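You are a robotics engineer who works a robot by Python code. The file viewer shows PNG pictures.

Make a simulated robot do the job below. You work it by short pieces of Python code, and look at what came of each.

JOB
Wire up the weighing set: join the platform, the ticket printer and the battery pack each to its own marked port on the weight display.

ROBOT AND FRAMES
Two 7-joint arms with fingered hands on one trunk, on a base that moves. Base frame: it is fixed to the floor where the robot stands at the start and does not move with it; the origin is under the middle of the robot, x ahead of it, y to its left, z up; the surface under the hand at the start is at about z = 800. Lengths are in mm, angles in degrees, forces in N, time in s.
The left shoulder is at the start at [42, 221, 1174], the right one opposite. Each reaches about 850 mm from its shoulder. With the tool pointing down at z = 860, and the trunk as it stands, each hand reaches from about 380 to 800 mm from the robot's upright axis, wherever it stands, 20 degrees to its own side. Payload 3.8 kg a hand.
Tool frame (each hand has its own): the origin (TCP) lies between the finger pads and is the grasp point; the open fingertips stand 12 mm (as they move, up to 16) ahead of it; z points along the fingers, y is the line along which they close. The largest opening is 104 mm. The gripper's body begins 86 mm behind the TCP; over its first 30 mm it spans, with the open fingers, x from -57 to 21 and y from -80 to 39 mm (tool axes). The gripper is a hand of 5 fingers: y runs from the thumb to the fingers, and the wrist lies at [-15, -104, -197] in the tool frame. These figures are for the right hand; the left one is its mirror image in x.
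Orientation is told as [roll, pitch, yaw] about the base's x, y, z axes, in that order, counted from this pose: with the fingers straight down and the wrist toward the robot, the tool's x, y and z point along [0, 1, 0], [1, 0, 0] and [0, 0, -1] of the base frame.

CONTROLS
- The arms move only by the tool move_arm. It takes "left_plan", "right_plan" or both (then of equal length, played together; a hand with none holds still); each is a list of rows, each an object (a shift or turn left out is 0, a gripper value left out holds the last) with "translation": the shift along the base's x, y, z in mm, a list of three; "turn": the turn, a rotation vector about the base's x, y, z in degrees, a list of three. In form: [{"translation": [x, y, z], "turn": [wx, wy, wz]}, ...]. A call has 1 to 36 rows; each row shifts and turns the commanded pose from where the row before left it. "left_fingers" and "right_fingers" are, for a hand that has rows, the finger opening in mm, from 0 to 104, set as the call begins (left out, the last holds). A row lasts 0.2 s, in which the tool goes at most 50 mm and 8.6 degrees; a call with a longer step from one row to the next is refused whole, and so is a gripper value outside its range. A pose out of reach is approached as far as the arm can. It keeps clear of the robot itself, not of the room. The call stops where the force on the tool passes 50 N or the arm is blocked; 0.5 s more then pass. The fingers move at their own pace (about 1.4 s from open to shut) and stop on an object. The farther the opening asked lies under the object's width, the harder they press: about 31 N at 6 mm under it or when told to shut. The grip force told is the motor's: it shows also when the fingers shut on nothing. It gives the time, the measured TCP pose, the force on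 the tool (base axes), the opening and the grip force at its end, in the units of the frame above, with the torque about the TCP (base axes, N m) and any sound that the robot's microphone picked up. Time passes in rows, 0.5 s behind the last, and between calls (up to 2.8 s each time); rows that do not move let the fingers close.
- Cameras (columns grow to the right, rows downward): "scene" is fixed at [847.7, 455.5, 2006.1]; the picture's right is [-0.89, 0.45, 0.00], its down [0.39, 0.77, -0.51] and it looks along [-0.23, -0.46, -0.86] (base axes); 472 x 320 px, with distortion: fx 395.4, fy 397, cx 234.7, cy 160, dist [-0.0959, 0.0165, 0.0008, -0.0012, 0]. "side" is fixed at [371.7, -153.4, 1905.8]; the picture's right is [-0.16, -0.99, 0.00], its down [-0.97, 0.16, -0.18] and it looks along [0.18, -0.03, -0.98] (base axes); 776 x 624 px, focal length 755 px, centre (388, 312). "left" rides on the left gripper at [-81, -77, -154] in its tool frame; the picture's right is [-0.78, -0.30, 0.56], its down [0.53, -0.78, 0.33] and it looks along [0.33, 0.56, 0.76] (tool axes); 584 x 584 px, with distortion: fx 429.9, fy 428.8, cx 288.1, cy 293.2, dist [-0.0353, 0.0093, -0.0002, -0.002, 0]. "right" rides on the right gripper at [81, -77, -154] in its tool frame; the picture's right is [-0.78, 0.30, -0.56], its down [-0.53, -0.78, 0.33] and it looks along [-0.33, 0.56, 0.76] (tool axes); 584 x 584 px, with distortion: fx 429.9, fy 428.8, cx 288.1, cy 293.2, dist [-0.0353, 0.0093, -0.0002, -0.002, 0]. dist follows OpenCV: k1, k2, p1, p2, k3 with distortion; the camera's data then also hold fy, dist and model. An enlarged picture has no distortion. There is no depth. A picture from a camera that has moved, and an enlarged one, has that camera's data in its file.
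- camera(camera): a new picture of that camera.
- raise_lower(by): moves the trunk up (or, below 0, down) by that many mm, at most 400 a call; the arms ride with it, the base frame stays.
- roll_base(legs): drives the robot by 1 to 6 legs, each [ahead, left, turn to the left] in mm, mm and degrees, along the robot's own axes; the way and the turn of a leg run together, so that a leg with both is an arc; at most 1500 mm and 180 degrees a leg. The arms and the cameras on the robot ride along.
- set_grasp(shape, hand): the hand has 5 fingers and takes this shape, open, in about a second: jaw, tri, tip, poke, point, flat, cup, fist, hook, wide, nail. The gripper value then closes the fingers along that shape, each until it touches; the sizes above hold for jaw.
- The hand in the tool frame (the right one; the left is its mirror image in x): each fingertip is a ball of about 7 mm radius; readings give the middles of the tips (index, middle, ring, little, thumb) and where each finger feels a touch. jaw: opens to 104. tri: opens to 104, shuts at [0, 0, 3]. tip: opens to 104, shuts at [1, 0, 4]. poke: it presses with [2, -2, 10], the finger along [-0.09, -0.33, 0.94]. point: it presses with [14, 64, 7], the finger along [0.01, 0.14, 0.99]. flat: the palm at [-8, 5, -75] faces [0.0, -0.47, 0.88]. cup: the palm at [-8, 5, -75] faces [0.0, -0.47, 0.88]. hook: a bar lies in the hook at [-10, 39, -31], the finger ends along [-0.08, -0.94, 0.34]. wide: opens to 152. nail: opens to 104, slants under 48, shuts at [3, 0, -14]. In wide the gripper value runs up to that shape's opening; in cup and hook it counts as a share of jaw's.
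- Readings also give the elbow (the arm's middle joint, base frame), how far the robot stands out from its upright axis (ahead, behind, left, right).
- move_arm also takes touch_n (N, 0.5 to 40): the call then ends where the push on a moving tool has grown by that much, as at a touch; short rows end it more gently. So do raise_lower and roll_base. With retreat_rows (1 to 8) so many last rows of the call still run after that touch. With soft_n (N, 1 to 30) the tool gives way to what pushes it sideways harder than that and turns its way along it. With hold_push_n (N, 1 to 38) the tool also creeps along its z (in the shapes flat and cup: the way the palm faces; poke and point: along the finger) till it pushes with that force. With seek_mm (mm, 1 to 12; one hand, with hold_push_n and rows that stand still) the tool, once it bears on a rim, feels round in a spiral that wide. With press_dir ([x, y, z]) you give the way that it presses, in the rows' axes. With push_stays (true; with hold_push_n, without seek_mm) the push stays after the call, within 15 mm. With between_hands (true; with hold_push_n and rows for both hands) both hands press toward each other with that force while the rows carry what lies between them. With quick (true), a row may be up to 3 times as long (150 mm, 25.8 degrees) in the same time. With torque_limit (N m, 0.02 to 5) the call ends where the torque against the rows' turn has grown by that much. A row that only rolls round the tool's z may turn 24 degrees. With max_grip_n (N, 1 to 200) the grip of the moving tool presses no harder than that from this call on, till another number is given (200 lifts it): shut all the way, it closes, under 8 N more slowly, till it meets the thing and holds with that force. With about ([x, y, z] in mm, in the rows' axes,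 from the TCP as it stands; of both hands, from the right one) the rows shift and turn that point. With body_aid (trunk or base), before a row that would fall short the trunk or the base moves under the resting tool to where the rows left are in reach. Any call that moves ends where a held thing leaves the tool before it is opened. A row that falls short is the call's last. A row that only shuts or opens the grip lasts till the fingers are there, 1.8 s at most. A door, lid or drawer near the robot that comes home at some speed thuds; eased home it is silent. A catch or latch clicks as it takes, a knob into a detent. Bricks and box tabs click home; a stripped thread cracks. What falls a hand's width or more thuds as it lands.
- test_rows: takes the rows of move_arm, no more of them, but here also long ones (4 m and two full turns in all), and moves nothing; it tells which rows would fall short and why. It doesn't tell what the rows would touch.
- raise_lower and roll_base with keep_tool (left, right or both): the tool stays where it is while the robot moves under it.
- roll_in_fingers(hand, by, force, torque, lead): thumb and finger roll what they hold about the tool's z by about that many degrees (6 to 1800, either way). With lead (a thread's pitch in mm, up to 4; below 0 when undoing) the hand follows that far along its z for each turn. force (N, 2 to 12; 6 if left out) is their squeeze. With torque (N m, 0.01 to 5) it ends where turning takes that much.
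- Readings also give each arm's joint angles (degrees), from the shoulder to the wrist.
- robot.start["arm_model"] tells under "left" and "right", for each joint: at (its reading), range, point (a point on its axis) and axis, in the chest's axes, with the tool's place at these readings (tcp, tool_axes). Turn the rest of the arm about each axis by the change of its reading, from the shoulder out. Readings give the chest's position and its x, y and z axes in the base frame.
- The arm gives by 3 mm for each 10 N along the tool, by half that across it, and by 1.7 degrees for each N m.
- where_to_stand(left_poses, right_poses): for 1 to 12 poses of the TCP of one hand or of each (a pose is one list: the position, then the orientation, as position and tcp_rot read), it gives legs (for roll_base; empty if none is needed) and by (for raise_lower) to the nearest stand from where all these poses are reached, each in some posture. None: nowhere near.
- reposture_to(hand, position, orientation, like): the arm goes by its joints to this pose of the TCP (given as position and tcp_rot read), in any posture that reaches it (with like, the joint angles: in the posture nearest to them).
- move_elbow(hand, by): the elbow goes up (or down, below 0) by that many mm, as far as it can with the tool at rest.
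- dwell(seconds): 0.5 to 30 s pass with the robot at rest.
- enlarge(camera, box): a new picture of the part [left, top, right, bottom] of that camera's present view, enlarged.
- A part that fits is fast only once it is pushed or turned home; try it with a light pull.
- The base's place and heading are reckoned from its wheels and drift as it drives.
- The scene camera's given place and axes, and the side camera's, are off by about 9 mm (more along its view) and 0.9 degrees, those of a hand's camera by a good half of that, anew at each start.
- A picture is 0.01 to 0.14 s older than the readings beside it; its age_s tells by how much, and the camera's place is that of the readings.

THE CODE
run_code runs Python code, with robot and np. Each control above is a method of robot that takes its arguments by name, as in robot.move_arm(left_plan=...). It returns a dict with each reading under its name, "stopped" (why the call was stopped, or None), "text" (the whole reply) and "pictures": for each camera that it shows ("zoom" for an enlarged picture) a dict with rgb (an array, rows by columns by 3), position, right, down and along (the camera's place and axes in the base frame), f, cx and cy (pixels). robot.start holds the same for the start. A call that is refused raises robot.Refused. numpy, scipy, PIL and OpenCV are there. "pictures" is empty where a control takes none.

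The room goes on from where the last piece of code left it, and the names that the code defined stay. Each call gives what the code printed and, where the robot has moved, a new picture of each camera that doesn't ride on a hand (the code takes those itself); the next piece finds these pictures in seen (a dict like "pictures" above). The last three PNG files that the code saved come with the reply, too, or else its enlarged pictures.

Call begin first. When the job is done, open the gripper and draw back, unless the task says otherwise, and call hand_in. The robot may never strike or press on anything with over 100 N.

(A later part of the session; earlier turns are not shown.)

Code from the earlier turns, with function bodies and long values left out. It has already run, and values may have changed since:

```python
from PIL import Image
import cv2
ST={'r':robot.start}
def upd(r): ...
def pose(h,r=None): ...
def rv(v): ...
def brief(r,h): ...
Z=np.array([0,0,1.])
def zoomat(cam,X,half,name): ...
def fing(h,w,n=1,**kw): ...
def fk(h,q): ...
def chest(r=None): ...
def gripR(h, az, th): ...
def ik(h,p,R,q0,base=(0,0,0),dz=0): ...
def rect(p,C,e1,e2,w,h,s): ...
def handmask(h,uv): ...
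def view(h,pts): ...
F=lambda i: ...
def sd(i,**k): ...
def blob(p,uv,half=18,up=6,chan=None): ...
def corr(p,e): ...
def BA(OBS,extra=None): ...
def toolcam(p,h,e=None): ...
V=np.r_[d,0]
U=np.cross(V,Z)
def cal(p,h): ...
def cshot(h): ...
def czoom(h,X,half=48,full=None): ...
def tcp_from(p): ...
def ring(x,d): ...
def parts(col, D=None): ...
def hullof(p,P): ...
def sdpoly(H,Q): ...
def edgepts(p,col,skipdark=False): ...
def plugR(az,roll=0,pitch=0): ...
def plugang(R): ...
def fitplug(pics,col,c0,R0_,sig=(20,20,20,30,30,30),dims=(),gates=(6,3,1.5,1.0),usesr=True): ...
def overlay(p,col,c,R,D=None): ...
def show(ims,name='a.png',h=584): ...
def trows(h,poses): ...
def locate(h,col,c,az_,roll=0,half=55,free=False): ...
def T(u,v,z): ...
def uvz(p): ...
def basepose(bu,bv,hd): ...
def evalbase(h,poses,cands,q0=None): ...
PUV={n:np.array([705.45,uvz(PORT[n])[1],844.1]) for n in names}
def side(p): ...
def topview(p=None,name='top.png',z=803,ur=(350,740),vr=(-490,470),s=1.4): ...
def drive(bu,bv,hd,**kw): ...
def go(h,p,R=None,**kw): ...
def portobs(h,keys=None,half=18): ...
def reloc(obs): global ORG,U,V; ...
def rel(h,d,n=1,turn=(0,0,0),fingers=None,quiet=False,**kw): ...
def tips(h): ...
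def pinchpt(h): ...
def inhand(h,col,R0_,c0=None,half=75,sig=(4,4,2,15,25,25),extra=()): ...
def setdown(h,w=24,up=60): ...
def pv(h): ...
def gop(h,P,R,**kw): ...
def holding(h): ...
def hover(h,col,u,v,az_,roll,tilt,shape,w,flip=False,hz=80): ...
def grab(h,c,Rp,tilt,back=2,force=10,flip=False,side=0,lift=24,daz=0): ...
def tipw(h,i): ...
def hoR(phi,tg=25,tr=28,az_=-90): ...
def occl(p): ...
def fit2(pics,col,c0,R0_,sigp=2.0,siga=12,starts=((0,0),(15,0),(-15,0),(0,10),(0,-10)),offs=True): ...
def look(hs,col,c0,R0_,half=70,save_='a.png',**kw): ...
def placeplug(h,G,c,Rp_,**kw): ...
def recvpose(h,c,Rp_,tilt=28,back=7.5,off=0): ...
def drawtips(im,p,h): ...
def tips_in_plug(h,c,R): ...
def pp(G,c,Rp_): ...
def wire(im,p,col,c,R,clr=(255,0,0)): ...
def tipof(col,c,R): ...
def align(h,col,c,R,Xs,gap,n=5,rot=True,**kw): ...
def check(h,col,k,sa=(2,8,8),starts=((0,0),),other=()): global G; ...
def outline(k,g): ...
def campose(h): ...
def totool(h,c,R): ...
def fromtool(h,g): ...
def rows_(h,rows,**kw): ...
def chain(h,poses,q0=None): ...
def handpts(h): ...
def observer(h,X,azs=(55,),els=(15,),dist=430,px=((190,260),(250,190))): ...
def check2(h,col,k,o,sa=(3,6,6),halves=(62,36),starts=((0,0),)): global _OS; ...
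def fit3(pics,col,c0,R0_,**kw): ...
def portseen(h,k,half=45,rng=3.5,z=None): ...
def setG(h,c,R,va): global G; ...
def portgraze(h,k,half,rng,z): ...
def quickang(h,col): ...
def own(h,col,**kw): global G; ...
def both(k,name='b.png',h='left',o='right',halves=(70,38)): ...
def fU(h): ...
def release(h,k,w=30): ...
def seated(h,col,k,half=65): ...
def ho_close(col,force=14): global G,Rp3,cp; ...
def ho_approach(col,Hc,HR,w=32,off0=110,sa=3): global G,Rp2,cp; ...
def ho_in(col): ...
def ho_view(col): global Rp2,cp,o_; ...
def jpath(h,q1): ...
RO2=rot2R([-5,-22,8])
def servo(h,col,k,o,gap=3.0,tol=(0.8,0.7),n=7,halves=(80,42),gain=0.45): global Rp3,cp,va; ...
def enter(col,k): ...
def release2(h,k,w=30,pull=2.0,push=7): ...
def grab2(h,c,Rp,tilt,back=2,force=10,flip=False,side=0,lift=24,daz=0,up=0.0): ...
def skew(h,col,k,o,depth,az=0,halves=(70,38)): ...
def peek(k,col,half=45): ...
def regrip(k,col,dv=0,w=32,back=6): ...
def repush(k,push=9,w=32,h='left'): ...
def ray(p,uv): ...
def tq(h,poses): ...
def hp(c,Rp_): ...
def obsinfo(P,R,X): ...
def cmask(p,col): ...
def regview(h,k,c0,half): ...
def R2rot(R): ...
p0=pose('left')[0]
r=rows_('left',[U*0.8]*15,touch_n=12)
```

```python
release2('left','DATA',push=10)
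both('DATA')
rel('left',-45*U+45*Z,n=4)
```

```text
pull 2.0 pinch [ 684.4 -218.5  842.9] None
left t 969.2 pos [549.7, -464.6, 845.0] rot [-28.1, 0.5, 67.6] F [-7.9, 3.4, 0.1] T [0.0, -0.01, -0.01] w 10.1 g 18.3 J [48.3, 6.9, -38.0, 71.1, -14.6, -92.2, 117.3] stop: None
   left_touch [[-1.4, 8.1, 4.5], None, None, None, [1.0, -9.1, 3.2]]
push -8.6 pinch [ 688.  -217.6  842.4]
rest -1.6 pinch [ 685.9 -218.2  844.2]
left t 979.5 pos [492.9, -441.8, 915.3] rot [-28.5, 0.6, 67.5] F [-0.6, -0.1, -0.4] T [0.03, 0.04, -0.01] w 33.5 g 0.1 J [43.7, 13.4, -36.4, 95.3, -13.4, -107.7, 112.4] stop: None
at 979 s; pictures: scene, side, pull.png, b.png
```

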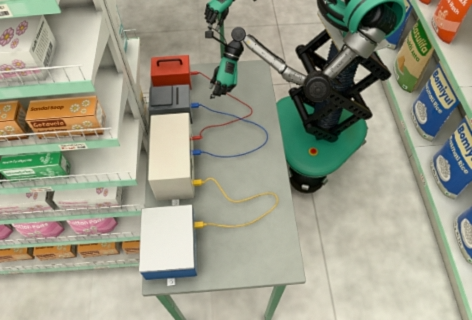

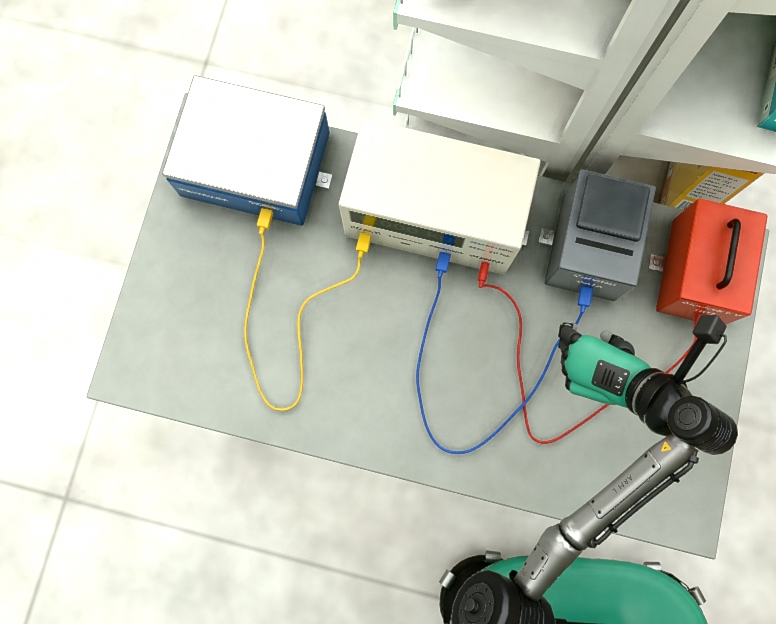

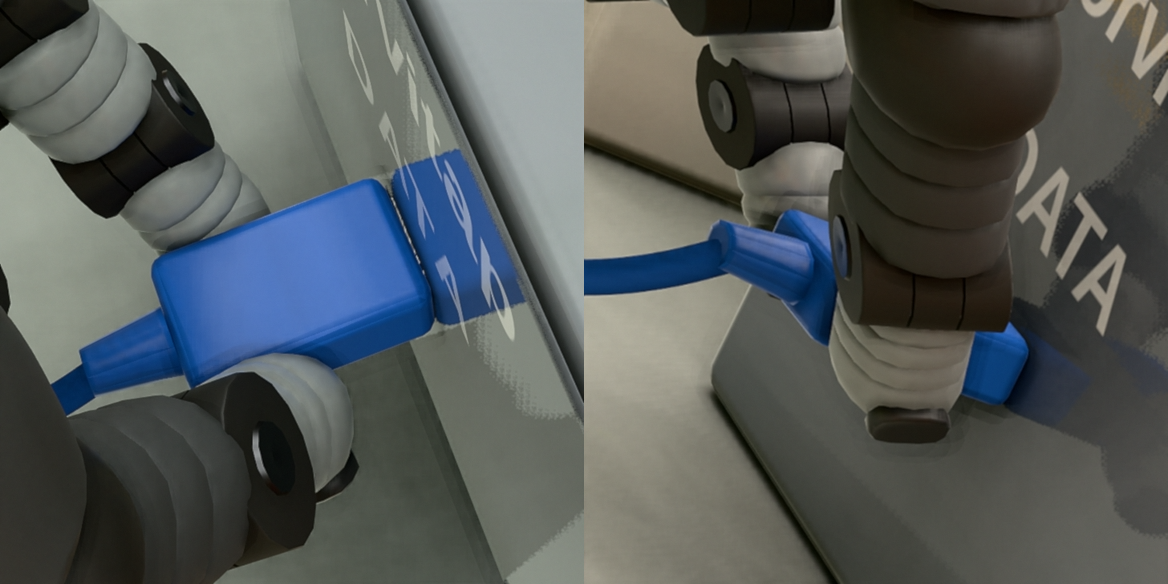

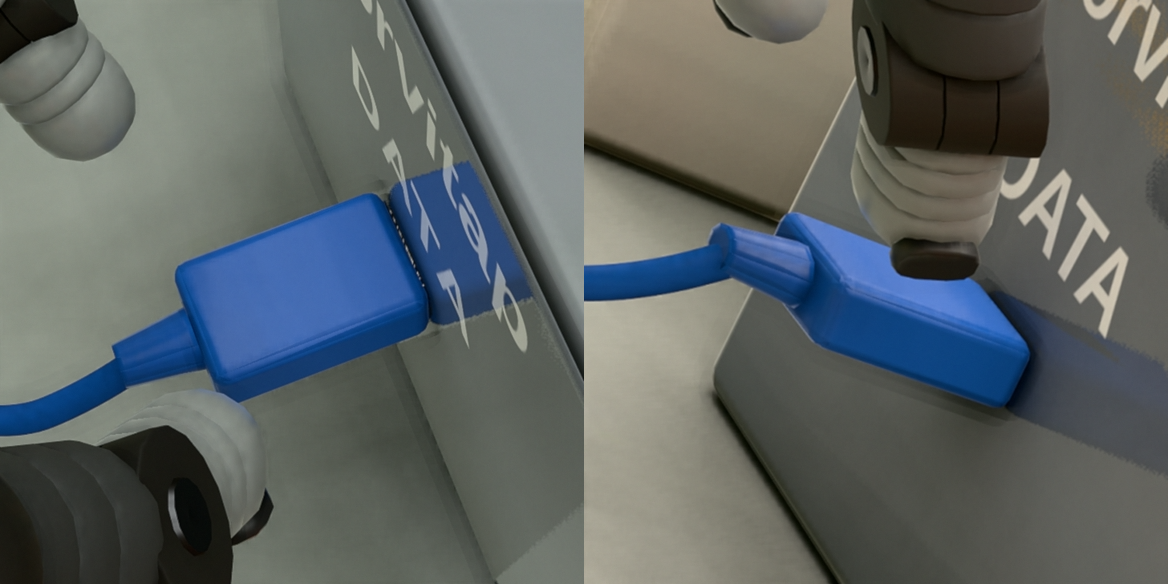

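```python
go('left',T(560,-150,970),gripR('left',-45,25),quiet=True)
print(tq('left',[(T(560,120,1000),gripR('left',-75,25))]))
go('left',T(560,120,1000),gripR('left',-75,25),quiet=True); upd(robot.dwell(seconds=1))
ims=[]
for k in ('SIGNAL','SCALE','PRINTER','POWER'):
    try: ims.append(cv2.resize(np.asarray(czoom('left',T(*PUV[k])-12*U,45)['rgb']),(390,390)))
    except Exception as e: print(k,e)
show(ims,'a.png')
full=cshot('left')['rgb']
go('left',T(500,-80,1020),gripR('left',-70,25),quiet=True); upd(robot.dwell(seconds=0.7))
show([full,cshot('left')['rgb'],cshot('right')['rgb']],'b.png')
ims=[]
for box in ([235,195,295,245],[335,220,395,270],[415,240,505,300],[555,275,615,325],[668,300,728,350]):
    ims.append(cv2.resize(np.asarray(robot.enlarge(camera='side',box=box)['pictures']['zoom']['rgb']),(388,312)))
show(ims,'c.png')
```

```text
every row is in reach
at 986 s; pictures: scene, side, b.png
```

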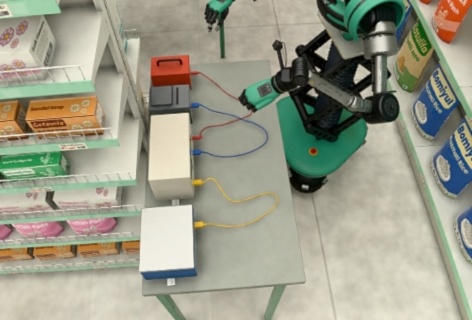

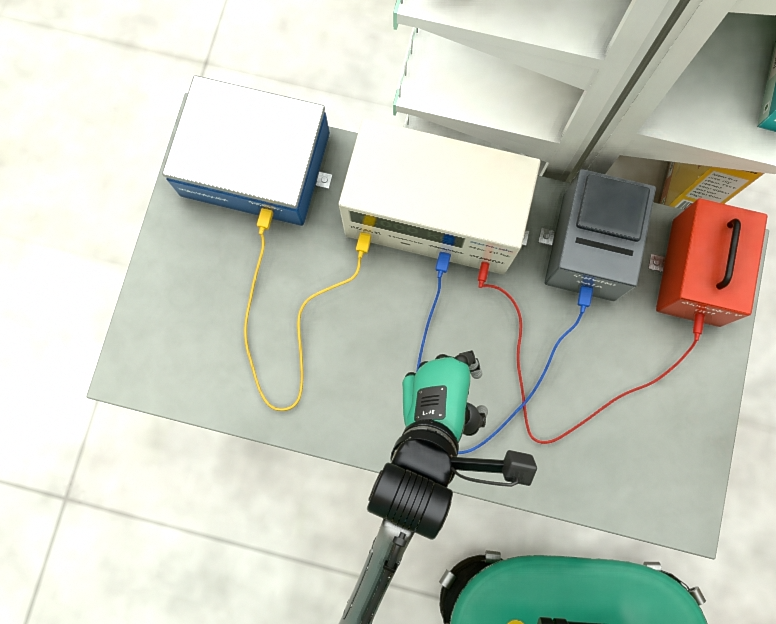

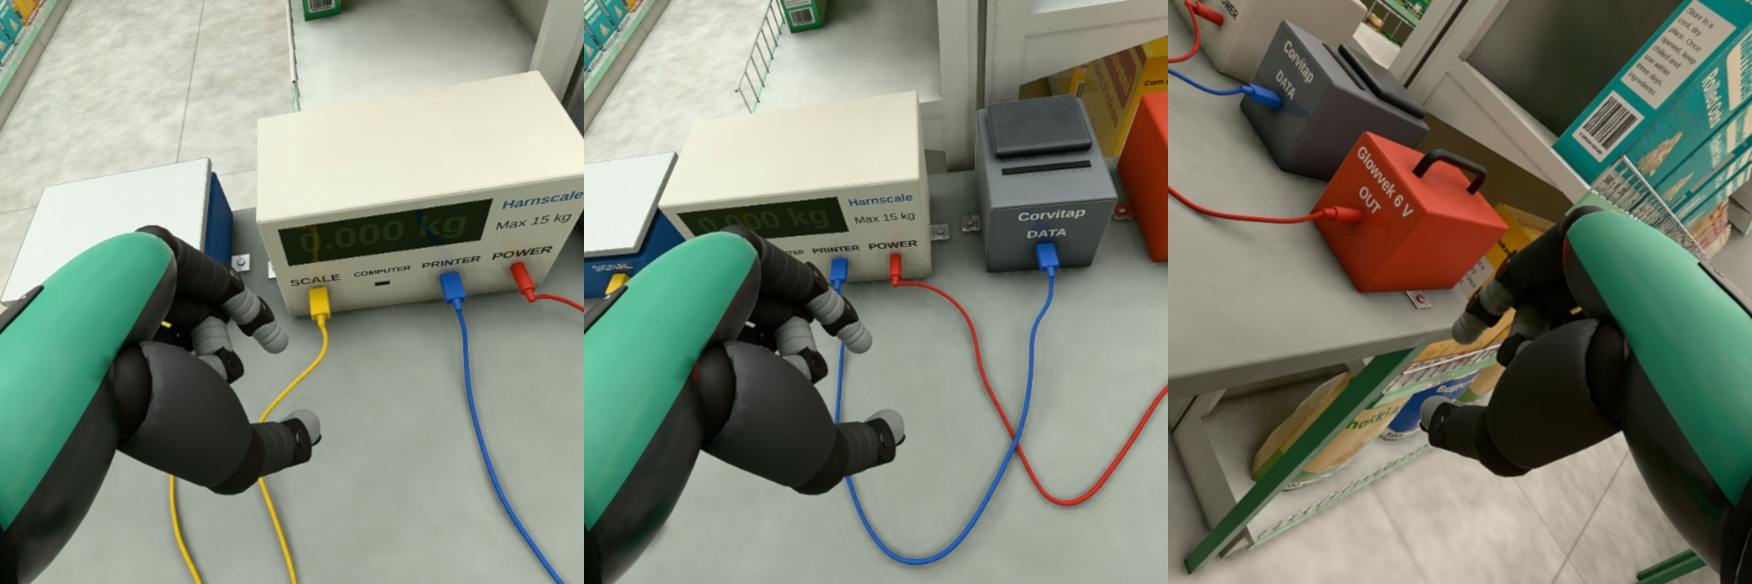

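View /tmp/a.png

```text
The path /tmp/a.png does not exist. Please provide a valid path.
```

```python
import os
A=np.array(Image.open('a.png')); C=np.array(Image.open('c.png')); print(A.shape,C.shape,os.getcwd())
go('left',T(480,-60,1030),gripR('left',-75,20),fing=60,quiet=True)
print(tq('right',[(T(530,-600,990),RO2)]))
go('right',T(530,-600,990),RO2,fing=60,quiet=True)
upd(robot.dwell(seconds=2)); brief(ST['r'],'left'); brief(ST['r'],'right')
Image.fromarray(A).save('chk1.png'); Image.fromarray(C).save('chk2.png')
```

```text
(584, 2336, 3) (584, 3630, 3) /workdir/runs/start0
right hand would fall short: row 3 (row 3: joint 4 at its end (1 is at the shoulder); short by 16.0 mm and 2.0 degrees; the last pose is in reach with
!!! fell short by 14.9
left t 990.4 pos [417.9, -241.6, 1027.9] rot [-20.0, -0.1, -7.5] F [-0.2, 1.7, -0.7] T [0.03, 0.01, -0.01] w 58.3 g 0.1 J [16.8, 58.7, 14.1, 115.4, 69.9, -82.7, 29.5] stop: None
right t 990.4 pos [268.7, -760.1, 979.3] rot [-4.3, -22.5, 9.9] F [-0.3, 0.0, 0.2] T [0.01, -0.02, 0.0] w 59.2 g 0.0 J [55.6, 88.0, -60.6, 143.8, -150.7, 43.2, -121.7] stop: None
at 990 s; pictures: scene, side
```

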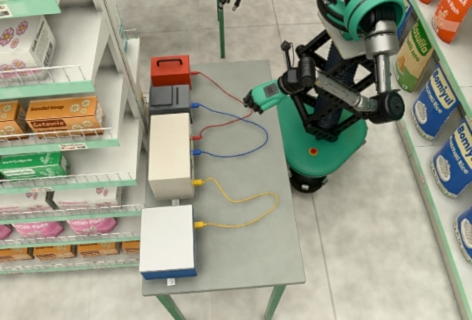

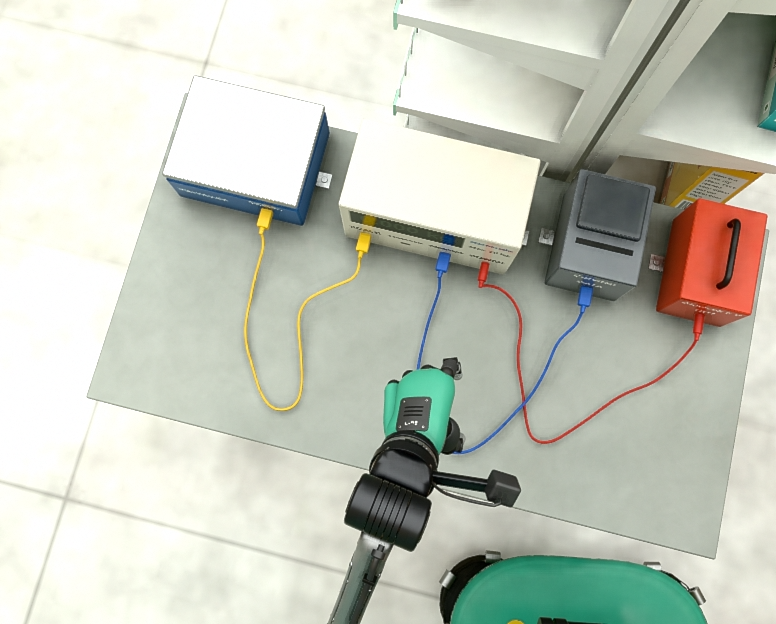

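```python
ims=[]
for cx,cy in ((265,217),(364,240),(443,260),(484,270),(585,294),(699,321)):
    im=np.asarray(robot.enlarge(camera='side',box=[cx-30,cy-24,cx+30,cy+24])['pictures']['zoom']['rgb']).astype(np.uint8)
    ims.append(cv2.resize(im,(480,384)))
Image.fromarray(np.vstack([np.hstack(ims[:3]),np.hstack(ims[3:])])).save('chk1.png')
Image.fromarray(cv2.resize(A,(1752,438))).save('chk2.png')
ims=[np.asarray(czoom('left',T(*PUV['POWER'])-12*U,50)['rgb']).astype(np.uint8),np.asarray(czoom('right',T(*PUV['POWER'])-12*U,50)['rgb']).astype(np.uint8)]
Image.fromarray(np.hstack(ims)).save('chk3.png')
```

```text
at 990 s; pictures: chk1.png, chk2.png, chk3.png
```

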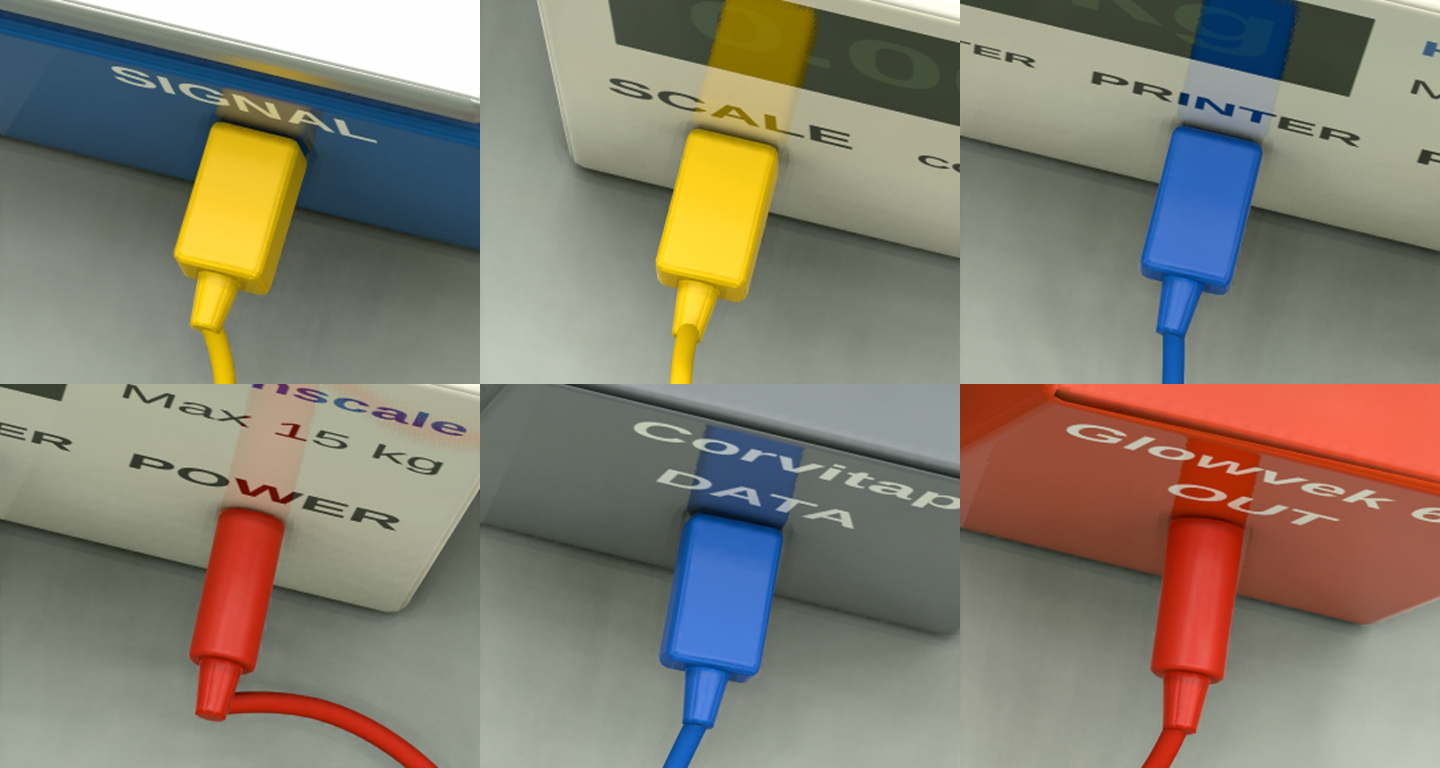

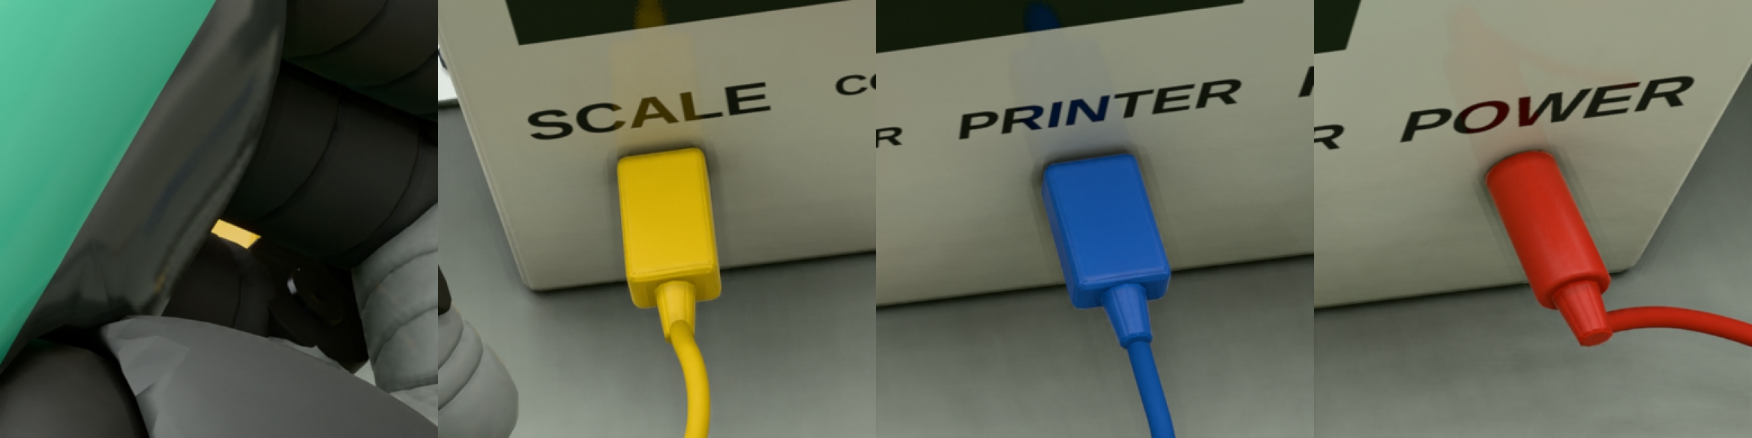

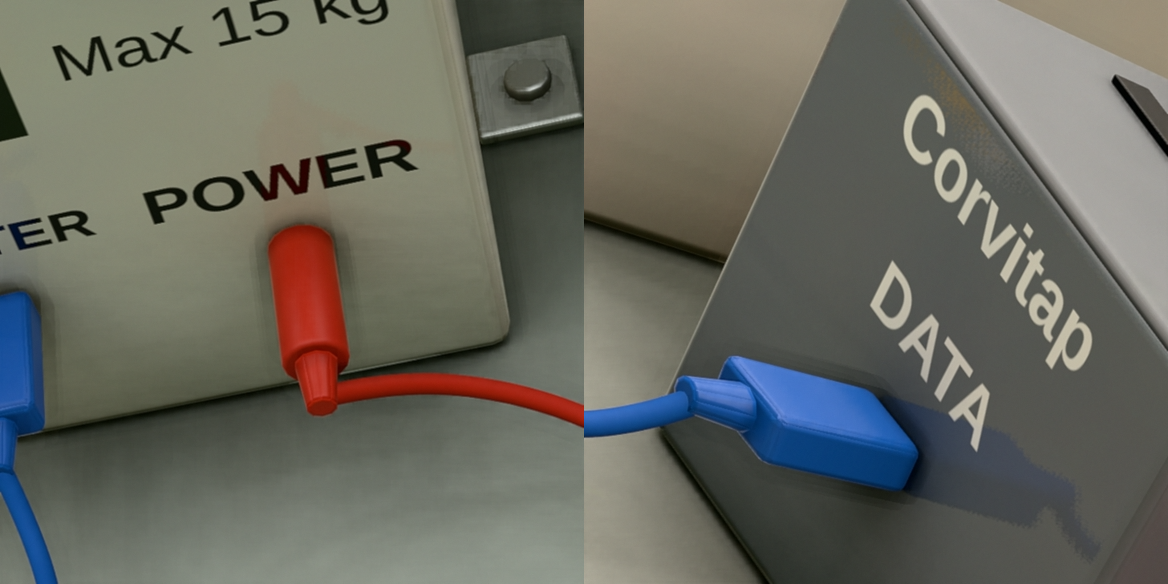

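Request:
hand_in()

```text
Handed in.
```

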